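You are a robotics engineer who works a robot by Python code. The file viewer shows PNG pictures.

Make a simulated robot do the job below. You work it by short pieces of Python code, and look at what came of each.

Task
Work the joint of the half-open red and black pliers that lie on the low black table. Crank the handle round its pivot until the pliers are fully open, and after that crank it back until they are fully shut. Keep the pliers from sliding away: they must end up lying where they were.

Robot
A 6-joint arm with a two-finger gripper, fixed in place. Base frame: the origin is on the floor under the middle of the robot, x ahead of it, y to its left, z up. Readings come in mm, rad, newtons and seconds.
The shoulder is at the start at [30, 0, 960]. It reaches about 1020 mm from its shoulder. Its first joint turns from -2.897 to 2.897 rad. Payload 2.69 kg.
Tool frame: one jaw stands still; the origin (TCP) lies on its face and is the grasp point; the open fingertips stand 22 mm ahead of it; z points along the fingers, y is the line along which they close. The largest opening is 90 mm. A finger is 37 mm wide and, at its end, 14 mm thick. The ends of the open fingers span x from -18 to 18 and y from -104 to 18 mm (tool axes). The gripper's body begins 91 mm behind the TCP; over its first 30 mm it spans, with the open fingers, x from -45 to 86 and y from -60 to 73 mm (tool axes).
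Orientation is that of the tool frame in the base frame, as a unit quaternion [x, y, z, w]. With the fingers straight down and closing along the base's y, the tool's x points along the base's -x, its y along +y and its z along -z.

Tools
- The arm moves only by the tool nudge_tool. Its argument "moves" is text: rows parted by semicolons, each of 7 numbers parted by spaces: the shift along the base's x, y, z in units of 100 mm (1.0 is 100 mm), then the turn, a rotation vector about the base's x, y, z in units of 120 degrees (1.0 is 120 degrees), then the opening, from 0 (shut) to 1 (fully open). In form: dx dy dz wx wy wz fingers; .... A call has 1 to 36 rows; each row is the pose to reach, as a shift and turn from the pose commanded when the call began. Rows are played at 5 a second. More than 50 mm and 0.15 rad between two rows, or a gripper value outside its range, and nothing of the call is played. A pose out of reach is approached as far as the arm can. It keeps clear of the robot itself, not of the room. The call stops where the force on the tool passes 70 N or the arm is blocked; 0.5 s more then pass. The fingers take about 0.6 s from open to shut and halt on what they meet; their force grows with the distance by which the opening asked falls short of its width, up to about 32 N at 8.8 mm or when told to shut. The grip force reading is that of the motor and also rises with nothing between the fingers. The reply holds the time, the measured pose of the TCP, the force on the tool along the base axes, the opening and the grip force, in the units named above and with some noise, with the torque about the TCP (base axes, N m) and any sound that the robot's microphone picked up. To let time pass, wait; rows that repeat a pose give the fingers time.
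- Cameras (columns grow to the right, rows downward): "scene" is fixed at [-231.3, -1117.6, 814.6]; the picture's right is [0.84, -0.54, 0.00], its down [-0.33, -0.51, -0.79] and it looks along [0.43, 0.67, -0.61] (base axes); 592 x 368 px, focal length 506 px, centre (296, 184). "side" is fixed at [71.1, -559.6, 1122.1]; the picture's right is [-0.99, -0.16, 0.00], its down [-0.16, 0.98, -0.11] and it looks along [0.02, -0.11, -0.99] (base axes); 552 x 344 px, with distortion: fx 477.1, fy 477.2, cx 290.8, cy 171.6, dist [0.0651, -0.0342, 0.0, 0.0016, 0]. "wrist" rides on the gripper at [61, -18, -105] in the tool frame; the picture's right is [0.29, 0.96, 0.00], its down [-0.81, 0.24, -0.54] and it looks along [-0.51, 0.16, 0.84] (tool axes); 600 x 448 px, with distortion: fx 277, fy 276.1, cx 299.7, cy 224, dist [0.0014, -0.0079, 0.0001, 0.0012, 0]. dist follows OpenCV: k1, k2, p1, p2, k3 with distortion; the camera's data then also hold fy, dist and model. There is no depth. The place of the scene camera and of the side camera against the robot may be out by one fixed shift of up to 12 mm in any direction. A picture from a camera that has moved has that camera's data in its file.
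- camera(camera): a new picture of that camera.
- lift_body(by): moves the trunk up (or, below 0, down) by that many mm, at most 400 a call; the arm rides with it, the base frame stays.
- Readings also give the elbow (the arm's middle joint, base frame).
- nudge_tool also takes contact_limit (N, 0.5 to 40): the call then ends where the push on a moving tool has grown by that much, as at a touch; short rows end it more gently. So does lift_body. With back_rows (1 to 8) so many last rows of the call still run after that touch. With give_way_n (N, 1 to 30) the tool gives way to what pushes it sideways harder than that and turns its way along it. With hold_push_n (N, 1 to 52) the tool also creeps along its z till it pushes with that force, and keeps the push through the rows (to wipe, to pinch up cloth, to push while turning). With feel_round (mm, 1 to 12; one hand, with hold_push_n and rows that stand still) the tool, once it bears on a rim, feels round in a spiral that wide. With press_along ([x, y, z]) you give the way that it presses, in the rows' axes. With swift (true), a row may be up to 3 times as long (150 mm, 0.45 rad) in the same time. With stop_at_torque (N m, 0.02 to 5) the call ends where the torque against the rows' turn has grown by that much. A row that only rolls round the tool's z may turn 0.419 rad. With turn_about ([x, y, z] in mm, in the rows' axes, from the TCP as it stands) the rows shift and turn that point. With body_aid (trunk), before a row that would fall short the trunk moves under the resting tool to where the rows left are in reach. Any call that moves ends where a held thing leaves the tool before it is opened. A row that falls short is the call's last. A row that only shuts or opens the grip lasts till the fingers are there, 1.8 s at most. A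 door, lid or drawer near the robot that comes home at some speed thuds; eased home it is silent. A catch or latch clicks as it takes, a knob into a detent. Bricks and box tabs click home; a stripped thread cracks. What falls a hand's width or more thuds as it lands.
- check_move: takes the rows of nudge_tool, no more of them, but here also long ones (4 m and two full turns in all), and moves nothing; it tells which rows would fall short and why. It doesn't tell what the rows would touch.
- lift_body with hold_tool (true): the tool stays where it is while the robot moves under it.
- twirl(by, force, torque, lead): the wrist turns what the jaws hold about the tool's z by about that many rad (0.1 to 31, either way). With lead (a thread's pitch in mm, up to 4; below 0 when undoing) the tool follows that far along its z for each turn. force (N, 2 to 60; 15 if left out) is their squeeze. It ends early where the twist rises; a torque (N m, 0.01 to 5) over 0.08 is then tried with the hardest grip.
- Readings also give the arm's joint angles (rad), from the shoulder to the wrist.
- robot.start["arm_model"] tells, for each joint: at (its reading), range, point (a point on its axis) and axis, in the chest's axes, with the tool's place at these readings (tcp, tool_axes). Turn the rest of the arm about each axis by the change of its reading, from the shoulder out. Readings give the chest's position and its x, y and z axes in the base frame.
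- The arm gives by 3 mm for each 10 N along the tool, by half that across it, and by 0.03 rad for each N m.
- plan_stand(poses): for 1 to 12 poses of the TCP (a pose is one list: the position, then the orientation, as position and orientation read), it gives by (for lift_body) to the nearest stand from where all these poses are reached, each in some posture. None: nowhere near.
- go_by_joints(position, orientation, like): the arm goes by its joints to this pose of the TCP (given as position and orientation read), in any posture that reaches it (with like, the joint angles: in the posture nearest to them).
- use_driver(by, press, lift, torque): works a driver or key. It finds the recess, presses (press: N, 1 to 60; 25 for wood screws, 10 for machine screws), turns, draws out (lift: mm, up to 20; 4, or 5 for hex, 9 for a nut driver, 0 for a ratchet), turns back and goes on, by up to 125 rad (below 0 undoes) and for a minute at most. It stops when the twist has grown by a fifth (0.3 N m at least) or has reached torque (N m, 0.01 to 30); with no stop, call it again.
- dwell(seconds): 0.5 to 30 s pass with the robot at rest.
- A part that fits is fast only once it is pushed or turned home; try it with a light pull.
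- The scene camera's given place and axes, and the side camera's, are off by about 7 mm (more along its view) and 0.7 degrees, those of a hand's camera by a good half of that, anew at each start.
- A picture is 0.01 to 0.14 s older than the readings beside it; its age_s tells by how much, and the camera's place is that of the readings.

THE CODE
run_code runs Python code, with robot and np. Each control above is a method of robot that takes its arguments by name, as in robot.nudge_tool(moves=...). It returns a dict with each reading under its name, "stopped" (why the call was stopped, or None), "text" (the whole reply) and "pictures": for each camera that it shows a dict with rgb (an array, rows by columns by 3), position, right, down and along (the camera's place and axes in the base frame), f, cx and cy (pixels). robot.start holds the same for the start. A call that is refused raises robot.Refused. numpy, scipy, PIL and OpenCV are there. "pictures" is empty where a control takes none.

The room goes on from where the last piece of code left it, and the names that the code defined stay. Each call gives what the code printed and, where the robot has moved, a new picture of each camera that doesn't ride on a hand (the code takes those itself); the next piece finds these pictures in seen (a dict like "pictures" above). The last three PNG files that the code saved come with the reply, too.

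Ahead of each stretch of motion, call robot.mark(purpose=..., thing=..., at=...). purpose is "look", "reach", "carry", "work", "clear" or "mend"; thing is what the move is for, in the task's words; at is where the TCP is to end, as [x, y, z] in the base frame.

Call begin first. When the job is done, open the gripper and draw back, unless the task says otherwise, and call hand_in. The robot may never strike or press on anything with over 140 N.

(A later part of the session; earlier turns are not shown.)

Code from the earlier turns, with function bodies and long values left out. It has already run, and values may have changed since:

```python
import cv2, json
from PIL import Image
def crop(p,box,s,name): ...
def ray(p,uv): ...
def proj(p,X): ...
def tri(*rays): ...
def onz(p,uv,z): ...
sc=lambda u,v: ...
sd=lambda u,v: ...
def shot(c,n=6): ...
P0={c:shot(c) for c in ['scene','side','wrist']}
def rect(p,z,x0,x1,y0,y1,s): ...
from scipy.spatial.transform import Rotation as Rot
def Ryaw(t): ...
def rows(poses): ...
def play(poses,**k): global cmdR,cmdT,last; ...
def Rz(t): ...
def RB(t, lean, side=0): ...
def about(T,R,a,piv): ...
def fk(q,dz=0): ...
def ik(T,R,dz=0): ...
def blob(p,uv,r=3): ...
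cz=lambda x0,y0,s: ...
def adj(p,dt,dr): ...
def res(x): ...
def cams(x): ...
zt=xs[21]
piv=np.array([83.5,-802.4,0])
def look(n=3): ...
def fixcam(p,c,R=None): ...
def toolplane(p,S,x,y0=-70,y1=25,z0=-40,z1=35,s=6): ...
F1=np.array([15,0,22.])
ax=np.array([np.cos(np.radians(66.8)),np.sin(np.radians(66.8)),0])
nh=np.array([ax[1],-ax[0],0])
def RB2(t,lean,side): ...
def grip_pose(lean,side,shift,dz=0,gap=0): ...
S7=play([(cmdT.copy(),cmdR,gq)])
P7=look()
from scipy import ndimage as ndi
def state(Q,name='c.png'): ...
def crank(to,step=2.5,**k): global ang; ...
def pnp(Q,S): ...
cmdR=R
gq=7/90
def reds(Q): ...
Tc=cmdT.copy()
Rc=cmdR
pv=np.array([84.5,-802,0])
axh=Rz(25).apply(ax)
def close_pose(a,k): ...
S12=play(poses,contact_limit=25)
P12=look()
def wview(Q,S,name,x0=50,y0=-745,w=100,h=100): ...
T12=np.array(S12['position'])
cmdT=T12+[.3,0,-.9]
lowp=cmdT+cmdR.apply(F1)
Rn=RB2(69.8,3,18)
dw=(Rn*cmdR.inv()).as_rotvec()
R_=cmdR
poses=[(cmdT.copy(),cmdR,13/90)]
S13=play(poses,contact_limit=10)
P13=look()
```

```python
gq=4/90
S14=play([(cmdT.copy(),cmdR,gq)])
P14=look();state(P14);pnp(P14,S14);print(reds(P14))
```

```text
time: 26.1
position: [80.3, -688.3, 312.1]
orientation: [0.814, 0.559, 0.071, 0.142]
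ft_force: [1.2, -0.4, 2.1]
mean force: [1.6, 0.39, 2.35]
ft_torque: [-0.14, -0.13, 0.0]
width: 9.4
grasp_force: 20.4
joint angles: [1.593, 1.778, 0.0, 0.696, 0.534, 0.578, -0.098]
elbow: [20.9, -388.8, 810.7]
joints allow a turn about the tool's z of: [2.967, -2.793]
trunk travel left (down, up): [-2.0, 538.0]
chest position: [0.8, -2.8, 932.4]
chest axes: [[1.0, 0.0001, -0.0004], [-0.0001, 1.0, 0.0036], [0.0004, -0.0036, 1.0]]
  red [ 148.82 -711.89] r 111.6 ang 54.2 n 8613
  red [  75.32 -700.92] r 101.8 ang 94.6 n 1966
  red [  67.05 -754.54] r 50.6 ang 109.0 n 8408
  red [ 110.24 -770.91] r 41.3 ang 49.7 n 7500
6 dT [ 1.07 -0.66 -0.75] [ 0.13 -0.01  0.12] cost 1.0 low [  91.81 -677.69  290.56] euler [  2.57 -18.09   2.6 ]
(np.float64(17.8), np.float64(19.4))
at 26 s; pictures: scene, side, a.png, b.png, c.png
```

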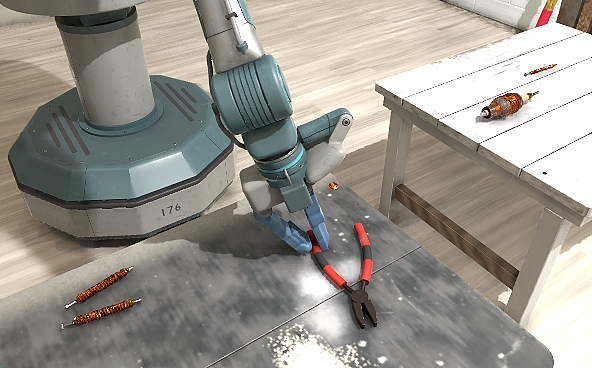

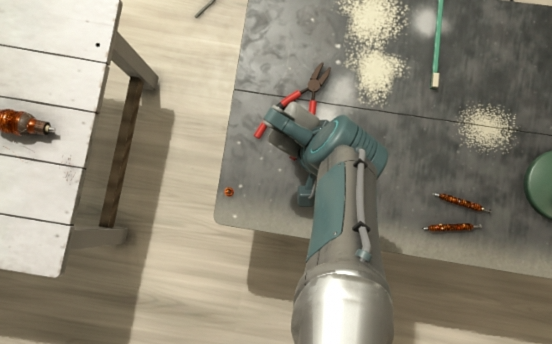

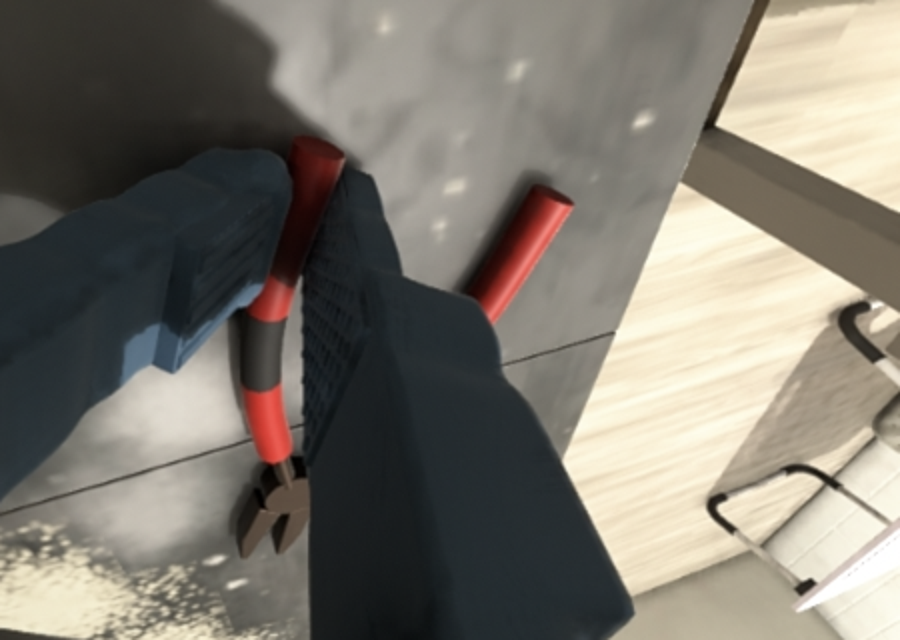

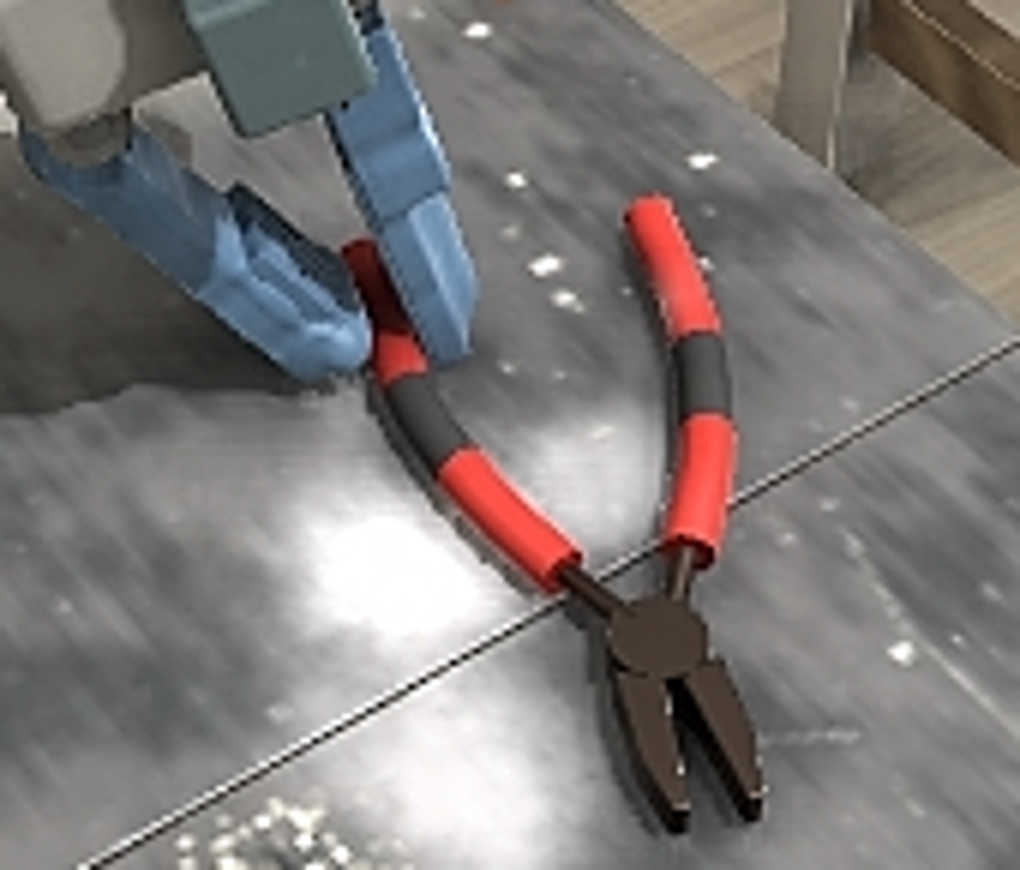

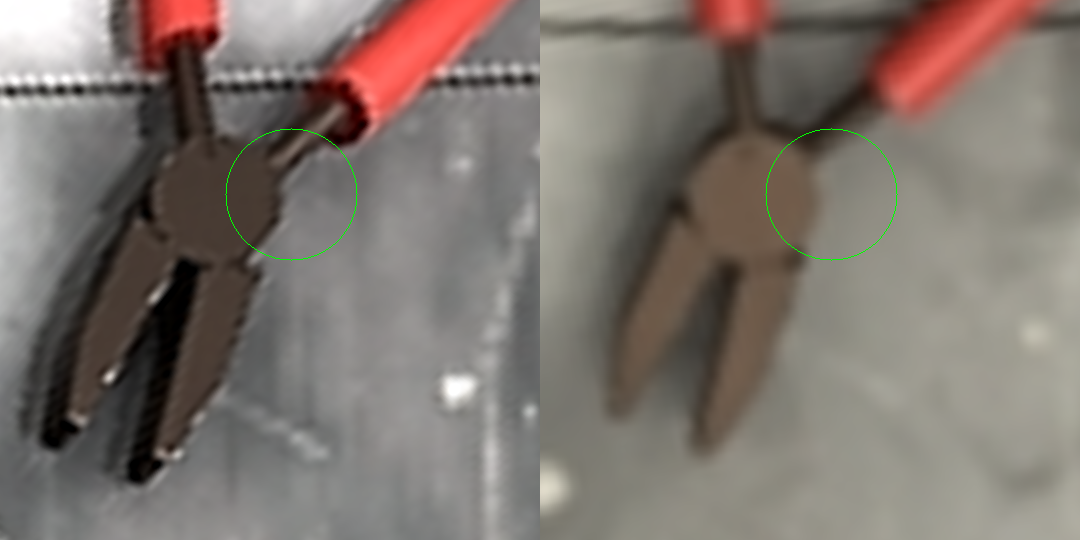

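```python
Tc=cmdT.copy();Rc=cmdR;pv=np.array([70.8,-803.3,0]);sh=piv-pv;poses=[]
for i in range(1,9):
    u=i/8;s=.6*(3*u*u-2*u**3)+.4*u
    T,R=about(Tc,Rc,-3*s,pv);poses.append((T+sh*s+[0,0,.7*min(1,3*u)],R,gq))
robot.mark(purpose='work',thing='handle of the red and black pliers',at=[float(v) for v in poses[-1][0]])
S15=play(poses,contact_limit=25)
P15=look();state(P15);pnp(P15,S15);print(reds(P15))
```

```text
time: 28.1
position: [97.8, -688.6, 310.9]
orientation: [0.827, 0.54, 0.064, 0.141]
ft_force: [-1.1, -0.1, 0.9]
ft_torque: [-0.06, 0.01, -0.06]
width: 9.0
grasp_force: 18.8
joint angles: [1.562, 1.765, 0.0, 0.73, 0.531, 0.534, -0.023]
elbow: [35.7, -387.2, 815.2]
joints allow a turn about the tool's z of: [2.967, -2.967]
trunk travel left (down, up): [-2.0, 538.0]
chest position: [0.8, -2.9, 932.4]
chest axes: [[1.0, 0.0, -0.0004], [0.0, 1.0, 0.0036], [0.0004, -0.0036, 1.0]]
  red [ 151.99 -704.98] r 119.1 ang 54.9 n 8961
  red [  92.26 -700.18] r 102.6 ang 85.1 n 1874
  red [  81.3  -752.76] r 49.7 ang 92.5 n 8179
  red [ 118.73 -766.57] r 50.3 ang 45.5 n 7427
6 dT [ 0.65 -1.14  0.03] [0.07 0.04 0.13] cost 1.5 low [ 109.61 -678.54  289.26] euler [ -0.08 -17.61   2.79]
(np.float64(10.0), np.float64(10.4))
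at 28 s; pictures: scene, side, a.png, b.png, c.png
```

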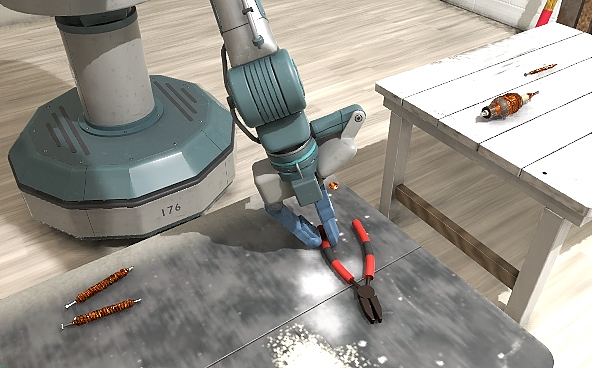

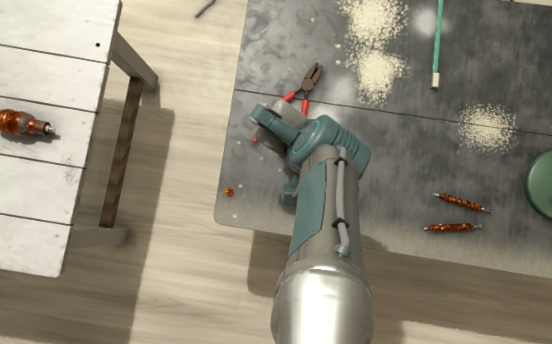

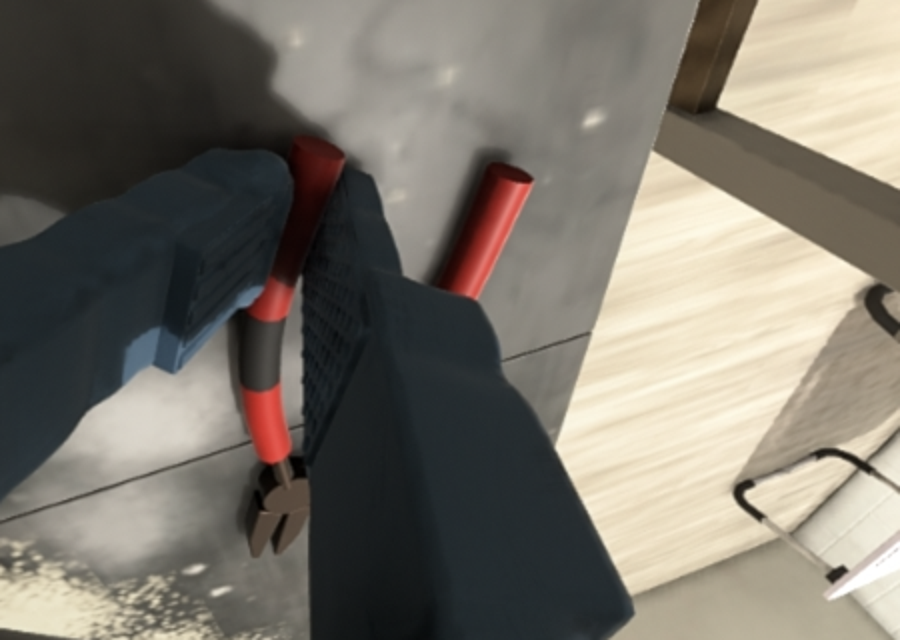

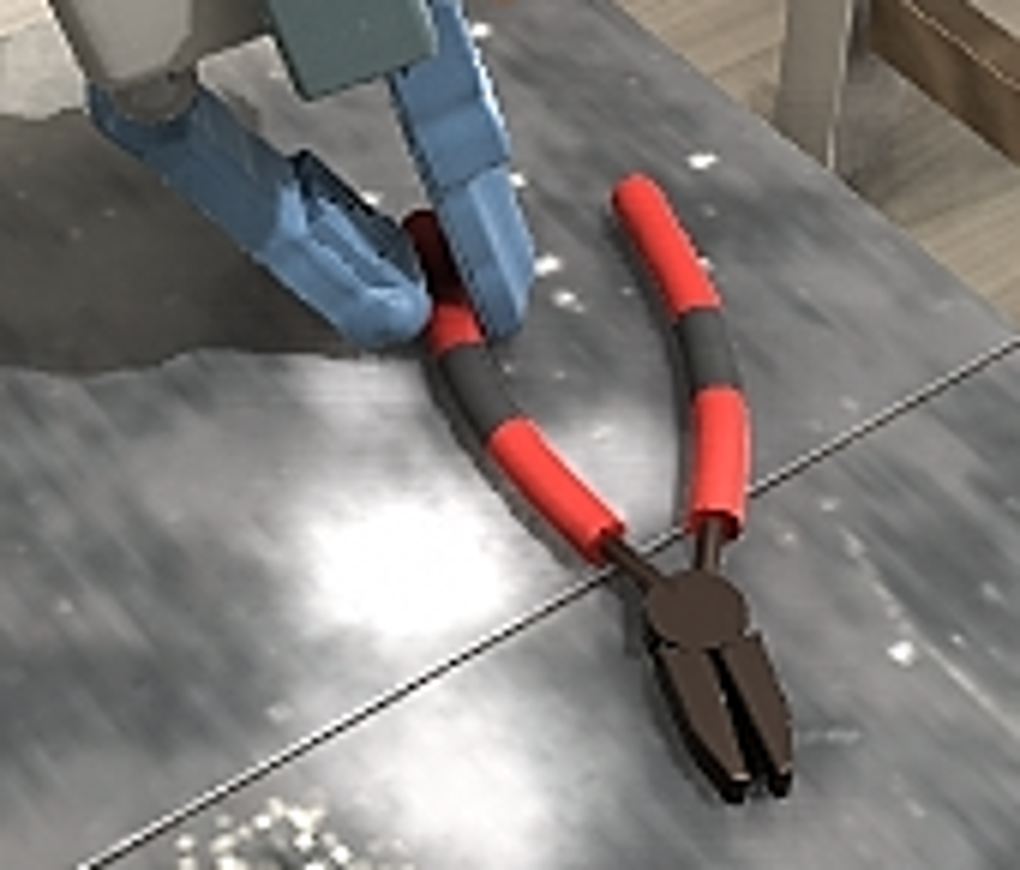

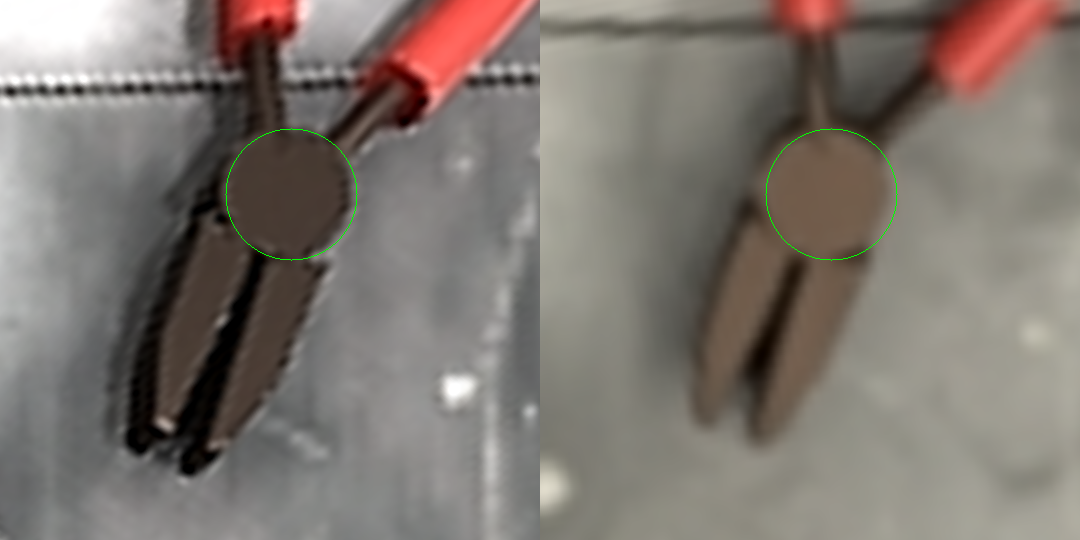

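```python
Tg=cmdT.copy();Rg=cmdR;ang=0
S16=crank(-12.5,step=1.4,contact_limit=25)
P16=look();state(P16);pnp(P16,S16);print(reds(P16))
```

```text
time: 30.4
position: [121.2, -693.8, 311.1]
orientation: [0.881, 0.446, 0.05, 0.15]
ft_force: [-1.9, 1.0, 1.2]
ft_torque: [-0.06, 0.0, -0.05]
width: 9.0
grasp_force: 18.6
joint angles: [1.51, 1.747, 0.0, 0.778, 0.527, 0.426, 0.232]
elbow: [52.9, -393.6, 823.3]
joints allow a turn about the tool's z of: [2.793, -3.142]
trunk travel left (down, up): [-2.0, 538.0]
chest position: [0.8, -2.5, 932.4]
chest axes: [[1.0, -0.0002, -0.0004], [0.0002, 1.0, 0.0032], [0.0004, -0.0032, 1.0]]
  red [ 160.93 -710.89] r 119.9 ang 49.8 n 8639
  red [ 113.31 -703.69] r 103.1 ang 73.2 n 1806
  red [  91.75 -752.22] r 50.9 ang 80.7 n 7865
  red [ 122.26 -768.84] r 51.3 ang 40.9 n 7398
5 dT [-0.65  0.35 -1.17] [ 0.23 -0.02  0.15] cost 13.7 low [ 135.04 -686.62  289.51] euler [-12.66 -17.99   2.75]
(np.float64(3.7), np.float64(3.4))
at 30 s; pictures: scene, side, a.png, b.png, c.png
```

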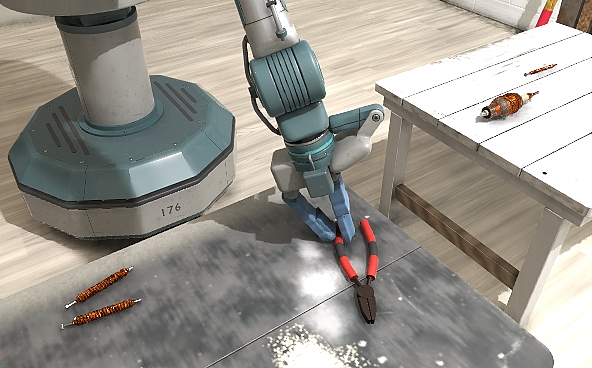

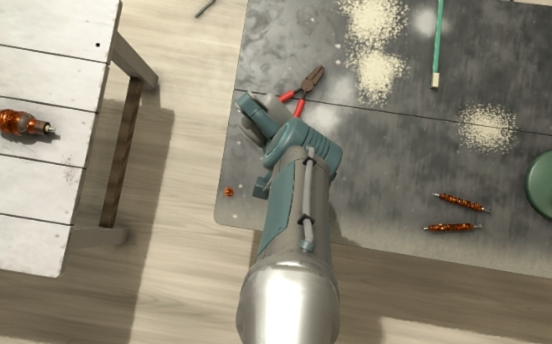

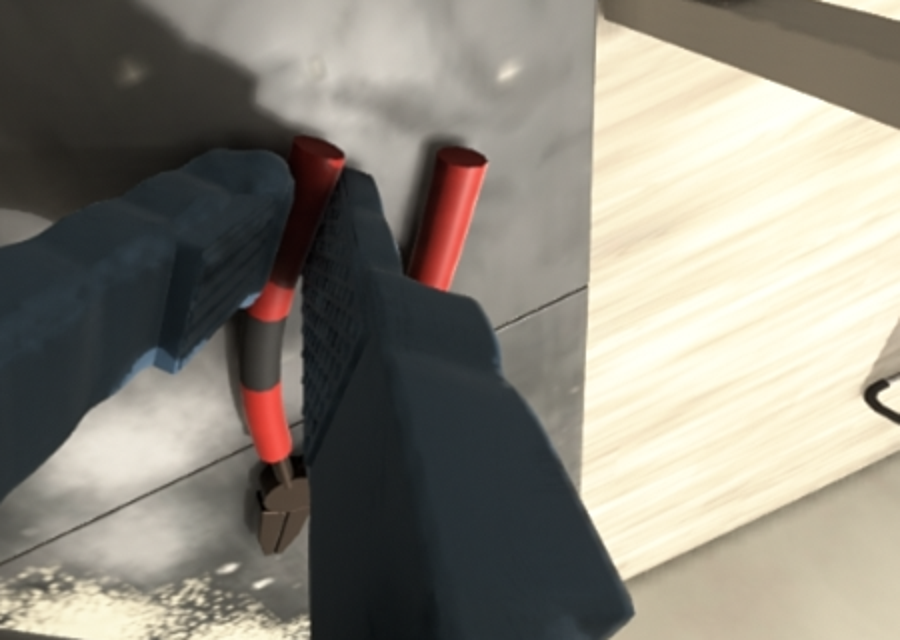

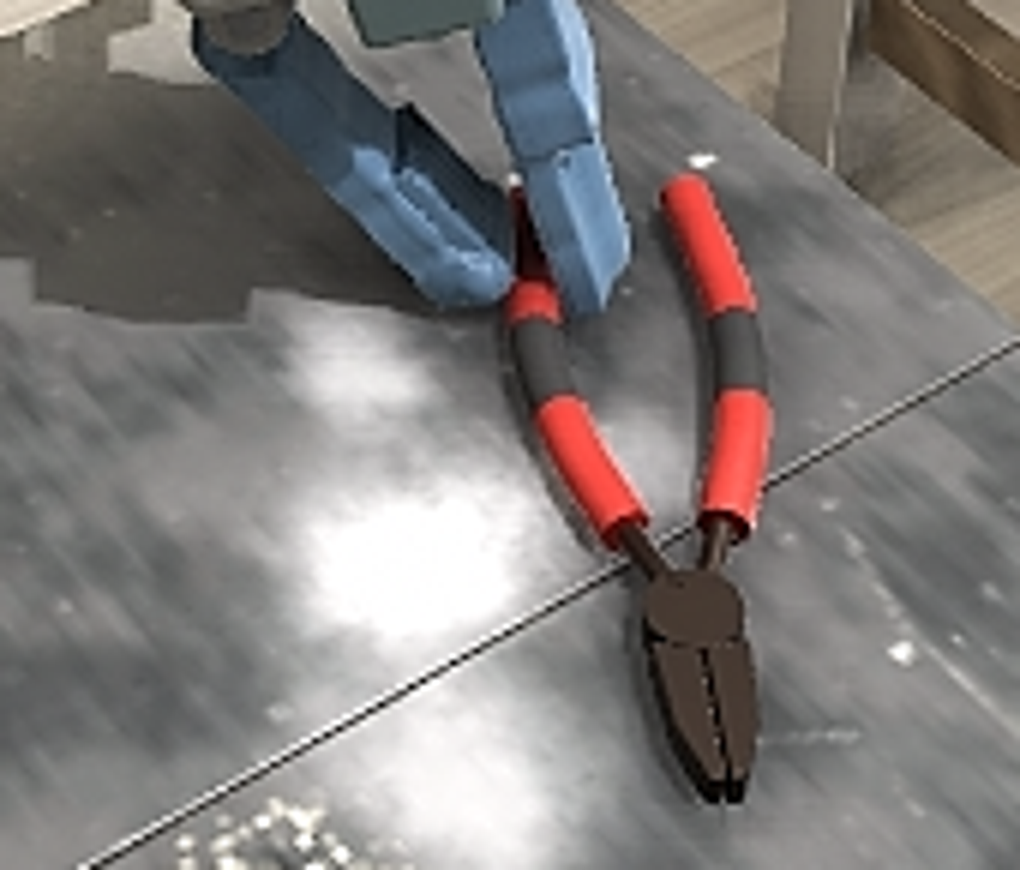

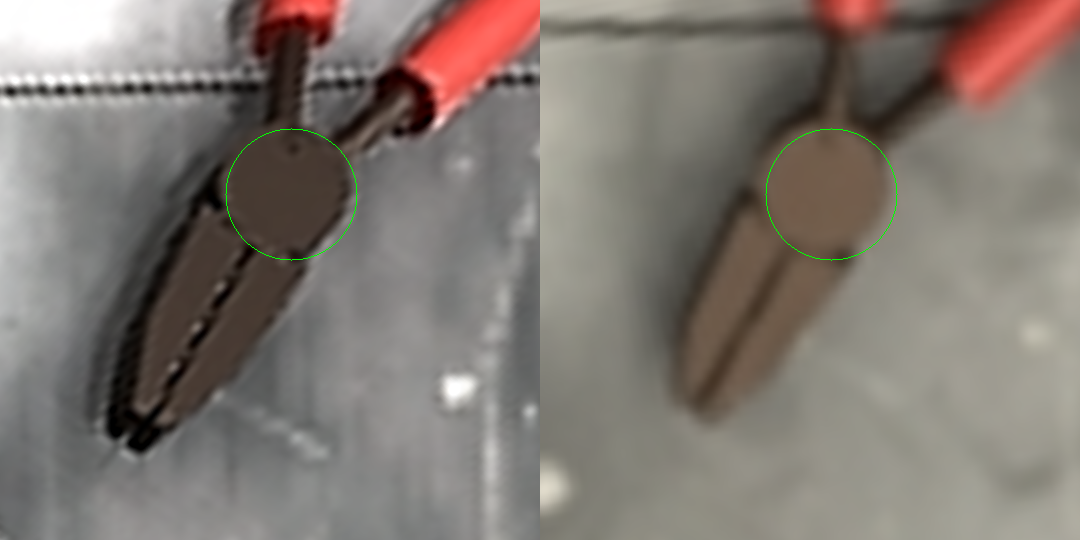

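```python
Q={c:shot(c,12) for c in ['scene','wrist','side']}
R16=Rot.from_quat(S16['orientation'])
ims=[rect(fixcam(Q[c],c,R16),zt+9.5,45,105,-850,-785,7) for c in ['scene','wrist','side']]
Image.fromarray((255*(np.hstack(ims)/255)**.65).astype(np.uint8)).save('a.png')
crop(Q['wrist'],(265,300,315,365),15,'b.png')
# seam darkness along the jaws
for c in ['wrist','side']:
    im=rect(fixcam(Q[c],c,R16),zt+9.5,45,105,-850,-785,10).astype(float)[...,0]
    d=np.array([np.cos(np.radians(241)),np.sin(np.radians(241))]);n=np.array([-d[1],d[0]]);out=[]
    for r0 in [13,18,23,28,33]:
        t=np.arange(-5,5.01,.1);pr=[]
        for r in np.arange(r0,r0+5,.25):
            p=np.array([83,-802.3])+d*r+t[:,None]*n
            pr.append(ndi.map_coordinates(im,[(-785-p[:,1])*10,(p[:,0]-45)*10],order=1))
        pr=np.mean(pr,0);k=20+pr[20:-20].argmin();w=pr[max(0,k-24):k+25];b=(w[:4].mean()+w[-4:].mean())/2
        out.append((r0,round(b),round(w.min()),round(float((b-w).sum()*.1/b),2)))
    print(c,out)
```

```text
wrist [(13, 79, 60, 0.43), (18, 73, 37, 0.86), (23, 73, 41, 0.77), (28, 73, 39, 0.79), (33, 73, 39, 0.82)]
side [(13, 105, 79, 0.65), (18, 104, 72, 0.77), (23, 104, 78, 0.64), (28, 104, 76, 0.69), (33, 104, 72, 0.79)]
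at 30 s; pictures: a.png, b.png
```

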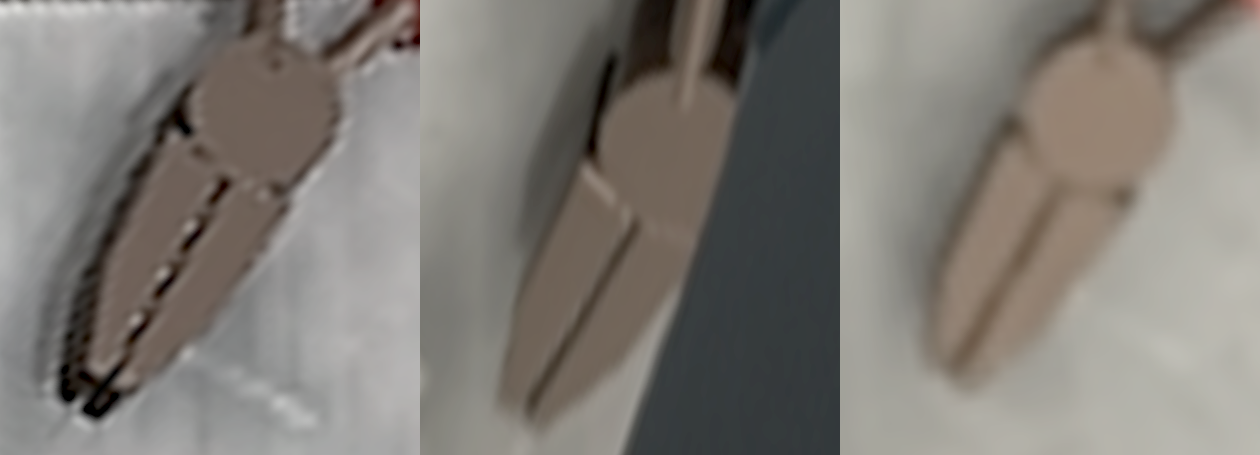

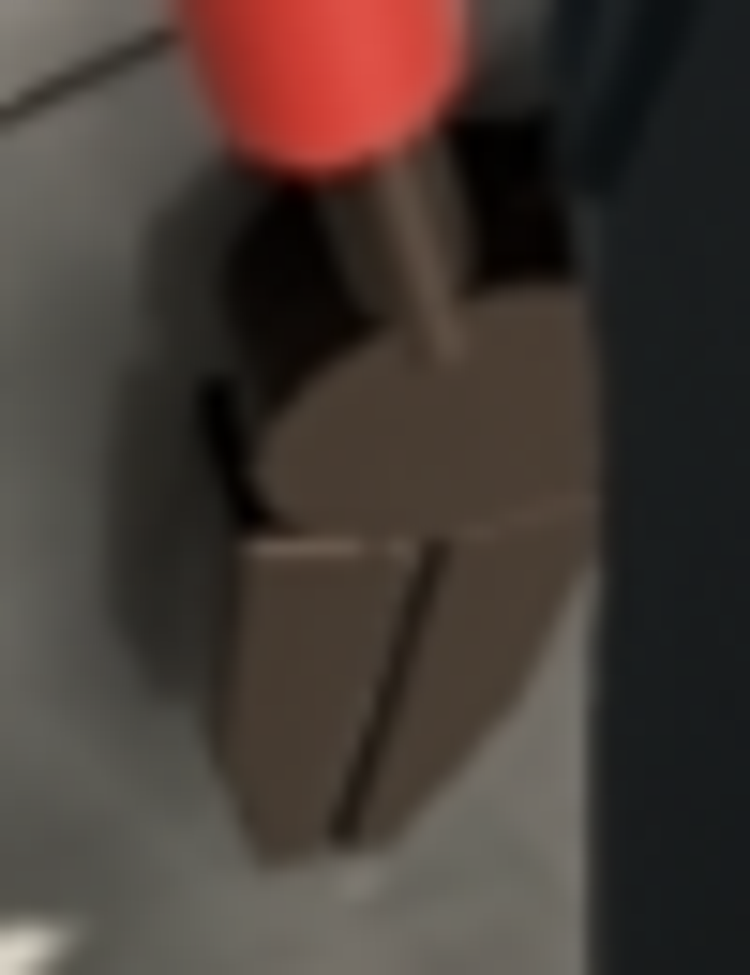

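```python
Tc=cmdT.copy();Rc=cmdR;ty=Rc.apply([0,1,0]);tz=Rc.apply([0,0,1])
End=Tc+ty*2.5-tz*130+np.array([25,45,0])
robot.mark(purpose='clear',thing='red and black pliers',at=[float(v) for v in End])
r=play([(Tc+ty*1.2,Rc,16/90),(Tc+ty*2.5,Rc,16/90)])
if r['width']>14:
    poses=[]
    for d in [3,9,18,32,52,75,98,116,126,130]:
        k=max(0,(d-18)/112)
        poses.append((Tc+ty*2.5-tz*d+np.array([25,45,0])*k**1.5,Rc,16/90+(1-16/90)*k))
    S17=play(poses)
P17={c:shot(c,6) for c in ['scene','wrist','side']}
state(P17);print(reds(P17))
Image.fromarray(np.hstack([P0['scene']['rgb'][170:340,290:420],P17['scene']['rgb'][170:340,290:420]])).resize((1300,850),Image.BICUBIC).save('a.png')
```

```text
time: 31.2
position: [125.2, -694.9, 311.4]
orientation: [0.881, 0.446, 0.05, 0.149]
ft_force: [-0.1, -0.6, 0.1]
ft_torque: [-0.01, -0.01, -0.01]
width: 15.8
grasp_force: 0.0
joint angles: [1.504, 1.747, 0.0, 0.771, 0.518, 0.429, 0.246]
elbow: [57.8, -391.8, 821.9]
joints allow a turn about the tool's z of: [2.618, -3.142]
trunk travel left (down, up): [-2.0, 538.0]
chest position: [1.1, -3.0, 932.3]
chest axes: [[1.0, 0.0001, -0.0007], [-0.0001, 1.0, 0.0038], [0.0007, -0.0038, 1.0]]
time: 33.7
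position: [122.0, -620.2, 436.9]
orientation: [0.88, 0.448, 0.047, 0.148]
ft_force: [-0.3, -0.1, 0.9]
ft_torque: [-0.02, -0.01, 0.0]
width: 87.7
grasp_force: 0.1
joint angles: [1.499, 1.299, 0.0, 1.492, 1.098, 0.227, -0.361]
elbow: [57.4, -398.7, 1003.2]
joints allow a turn about the tool's z of: [3.316, -2.618]
trunk travel left (down, up): [-2.0, 538.0]
chest position: [1.0, -2.8, 932.3]
chest axes: [[1.0, 0.0, -0.0007], [0.0, 1.0, 0.0035], [0.0007, -0.0035, 1.0]]
  red [ 123.89 -689.42] r 120.0 ang 70.3 n 9092
  red [ 160.92 -710.76] r 120.0 ang 49.8 n 9131
  red [  91.97 -752.18] r 50.9 ang 80.4 n 7878
  red [ 122.4  -768.95] r 51.3 ang 40.7 n 7411
(np.float64(3.7), np.float64(3.2))
at 34 s; pictures: scene, side, c.png, a.png
```

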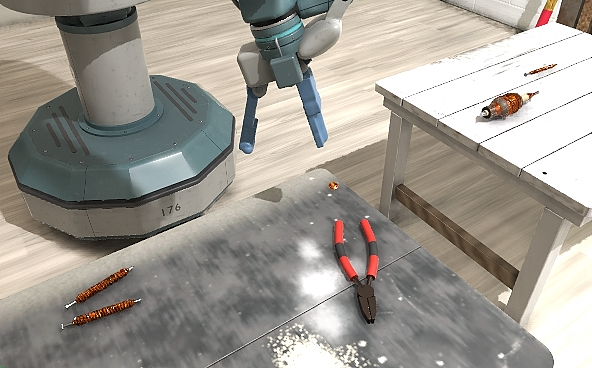

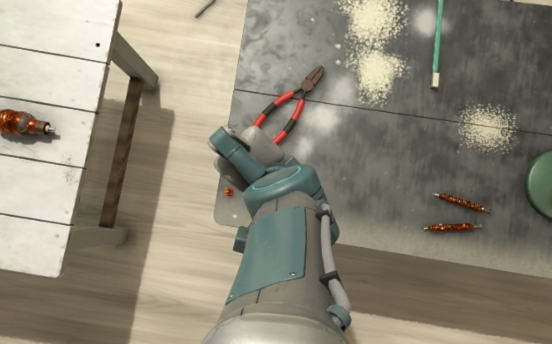

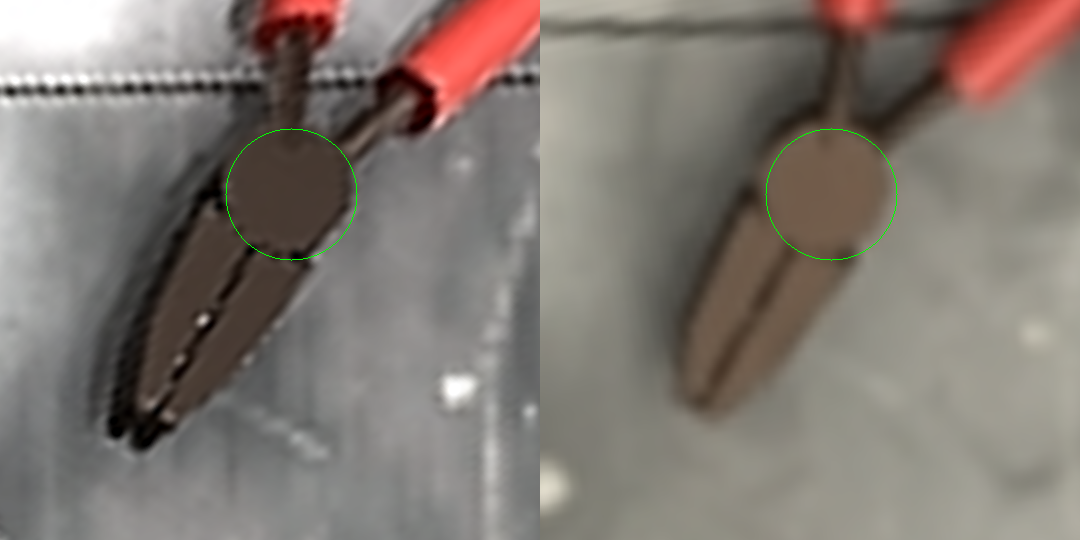

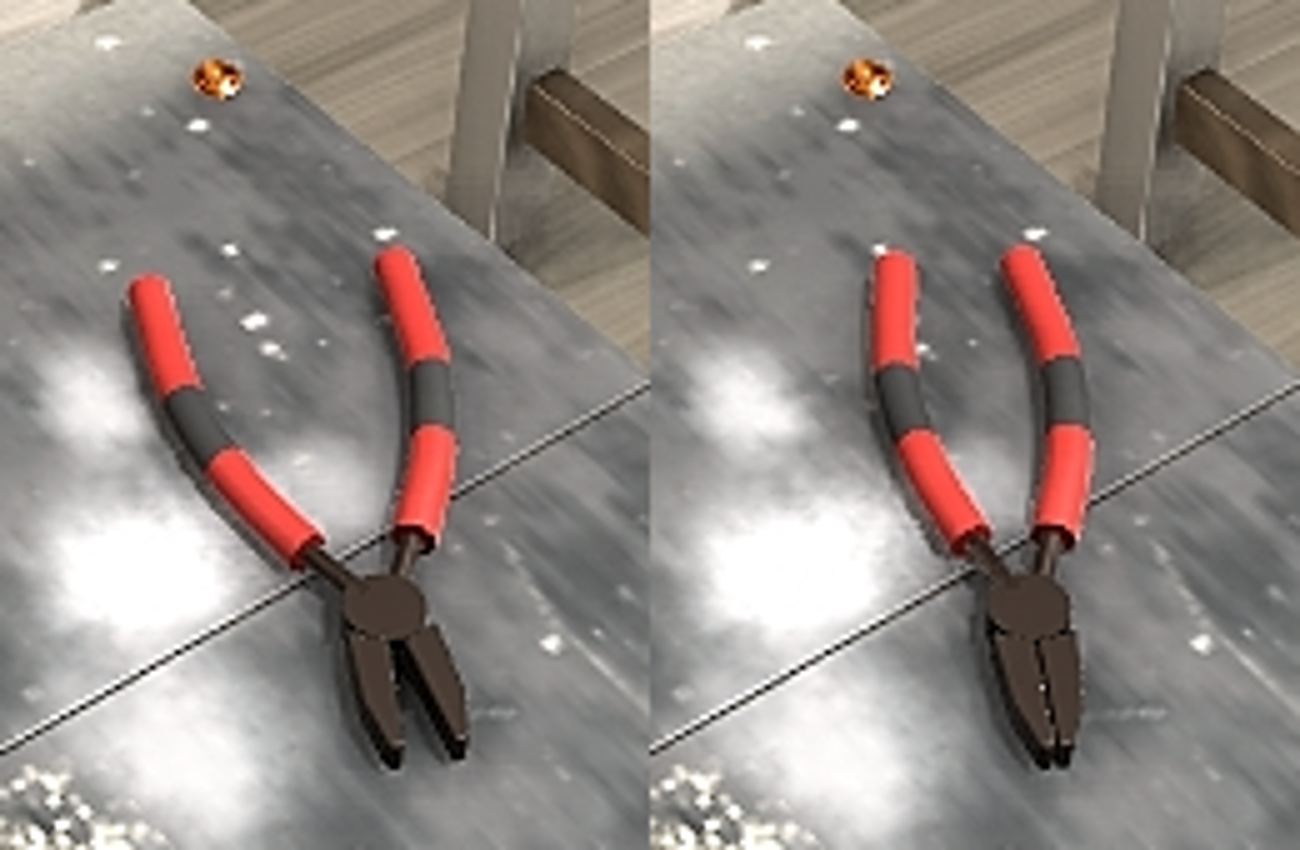

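Request:
hand_in()

```text
Handed in.
```

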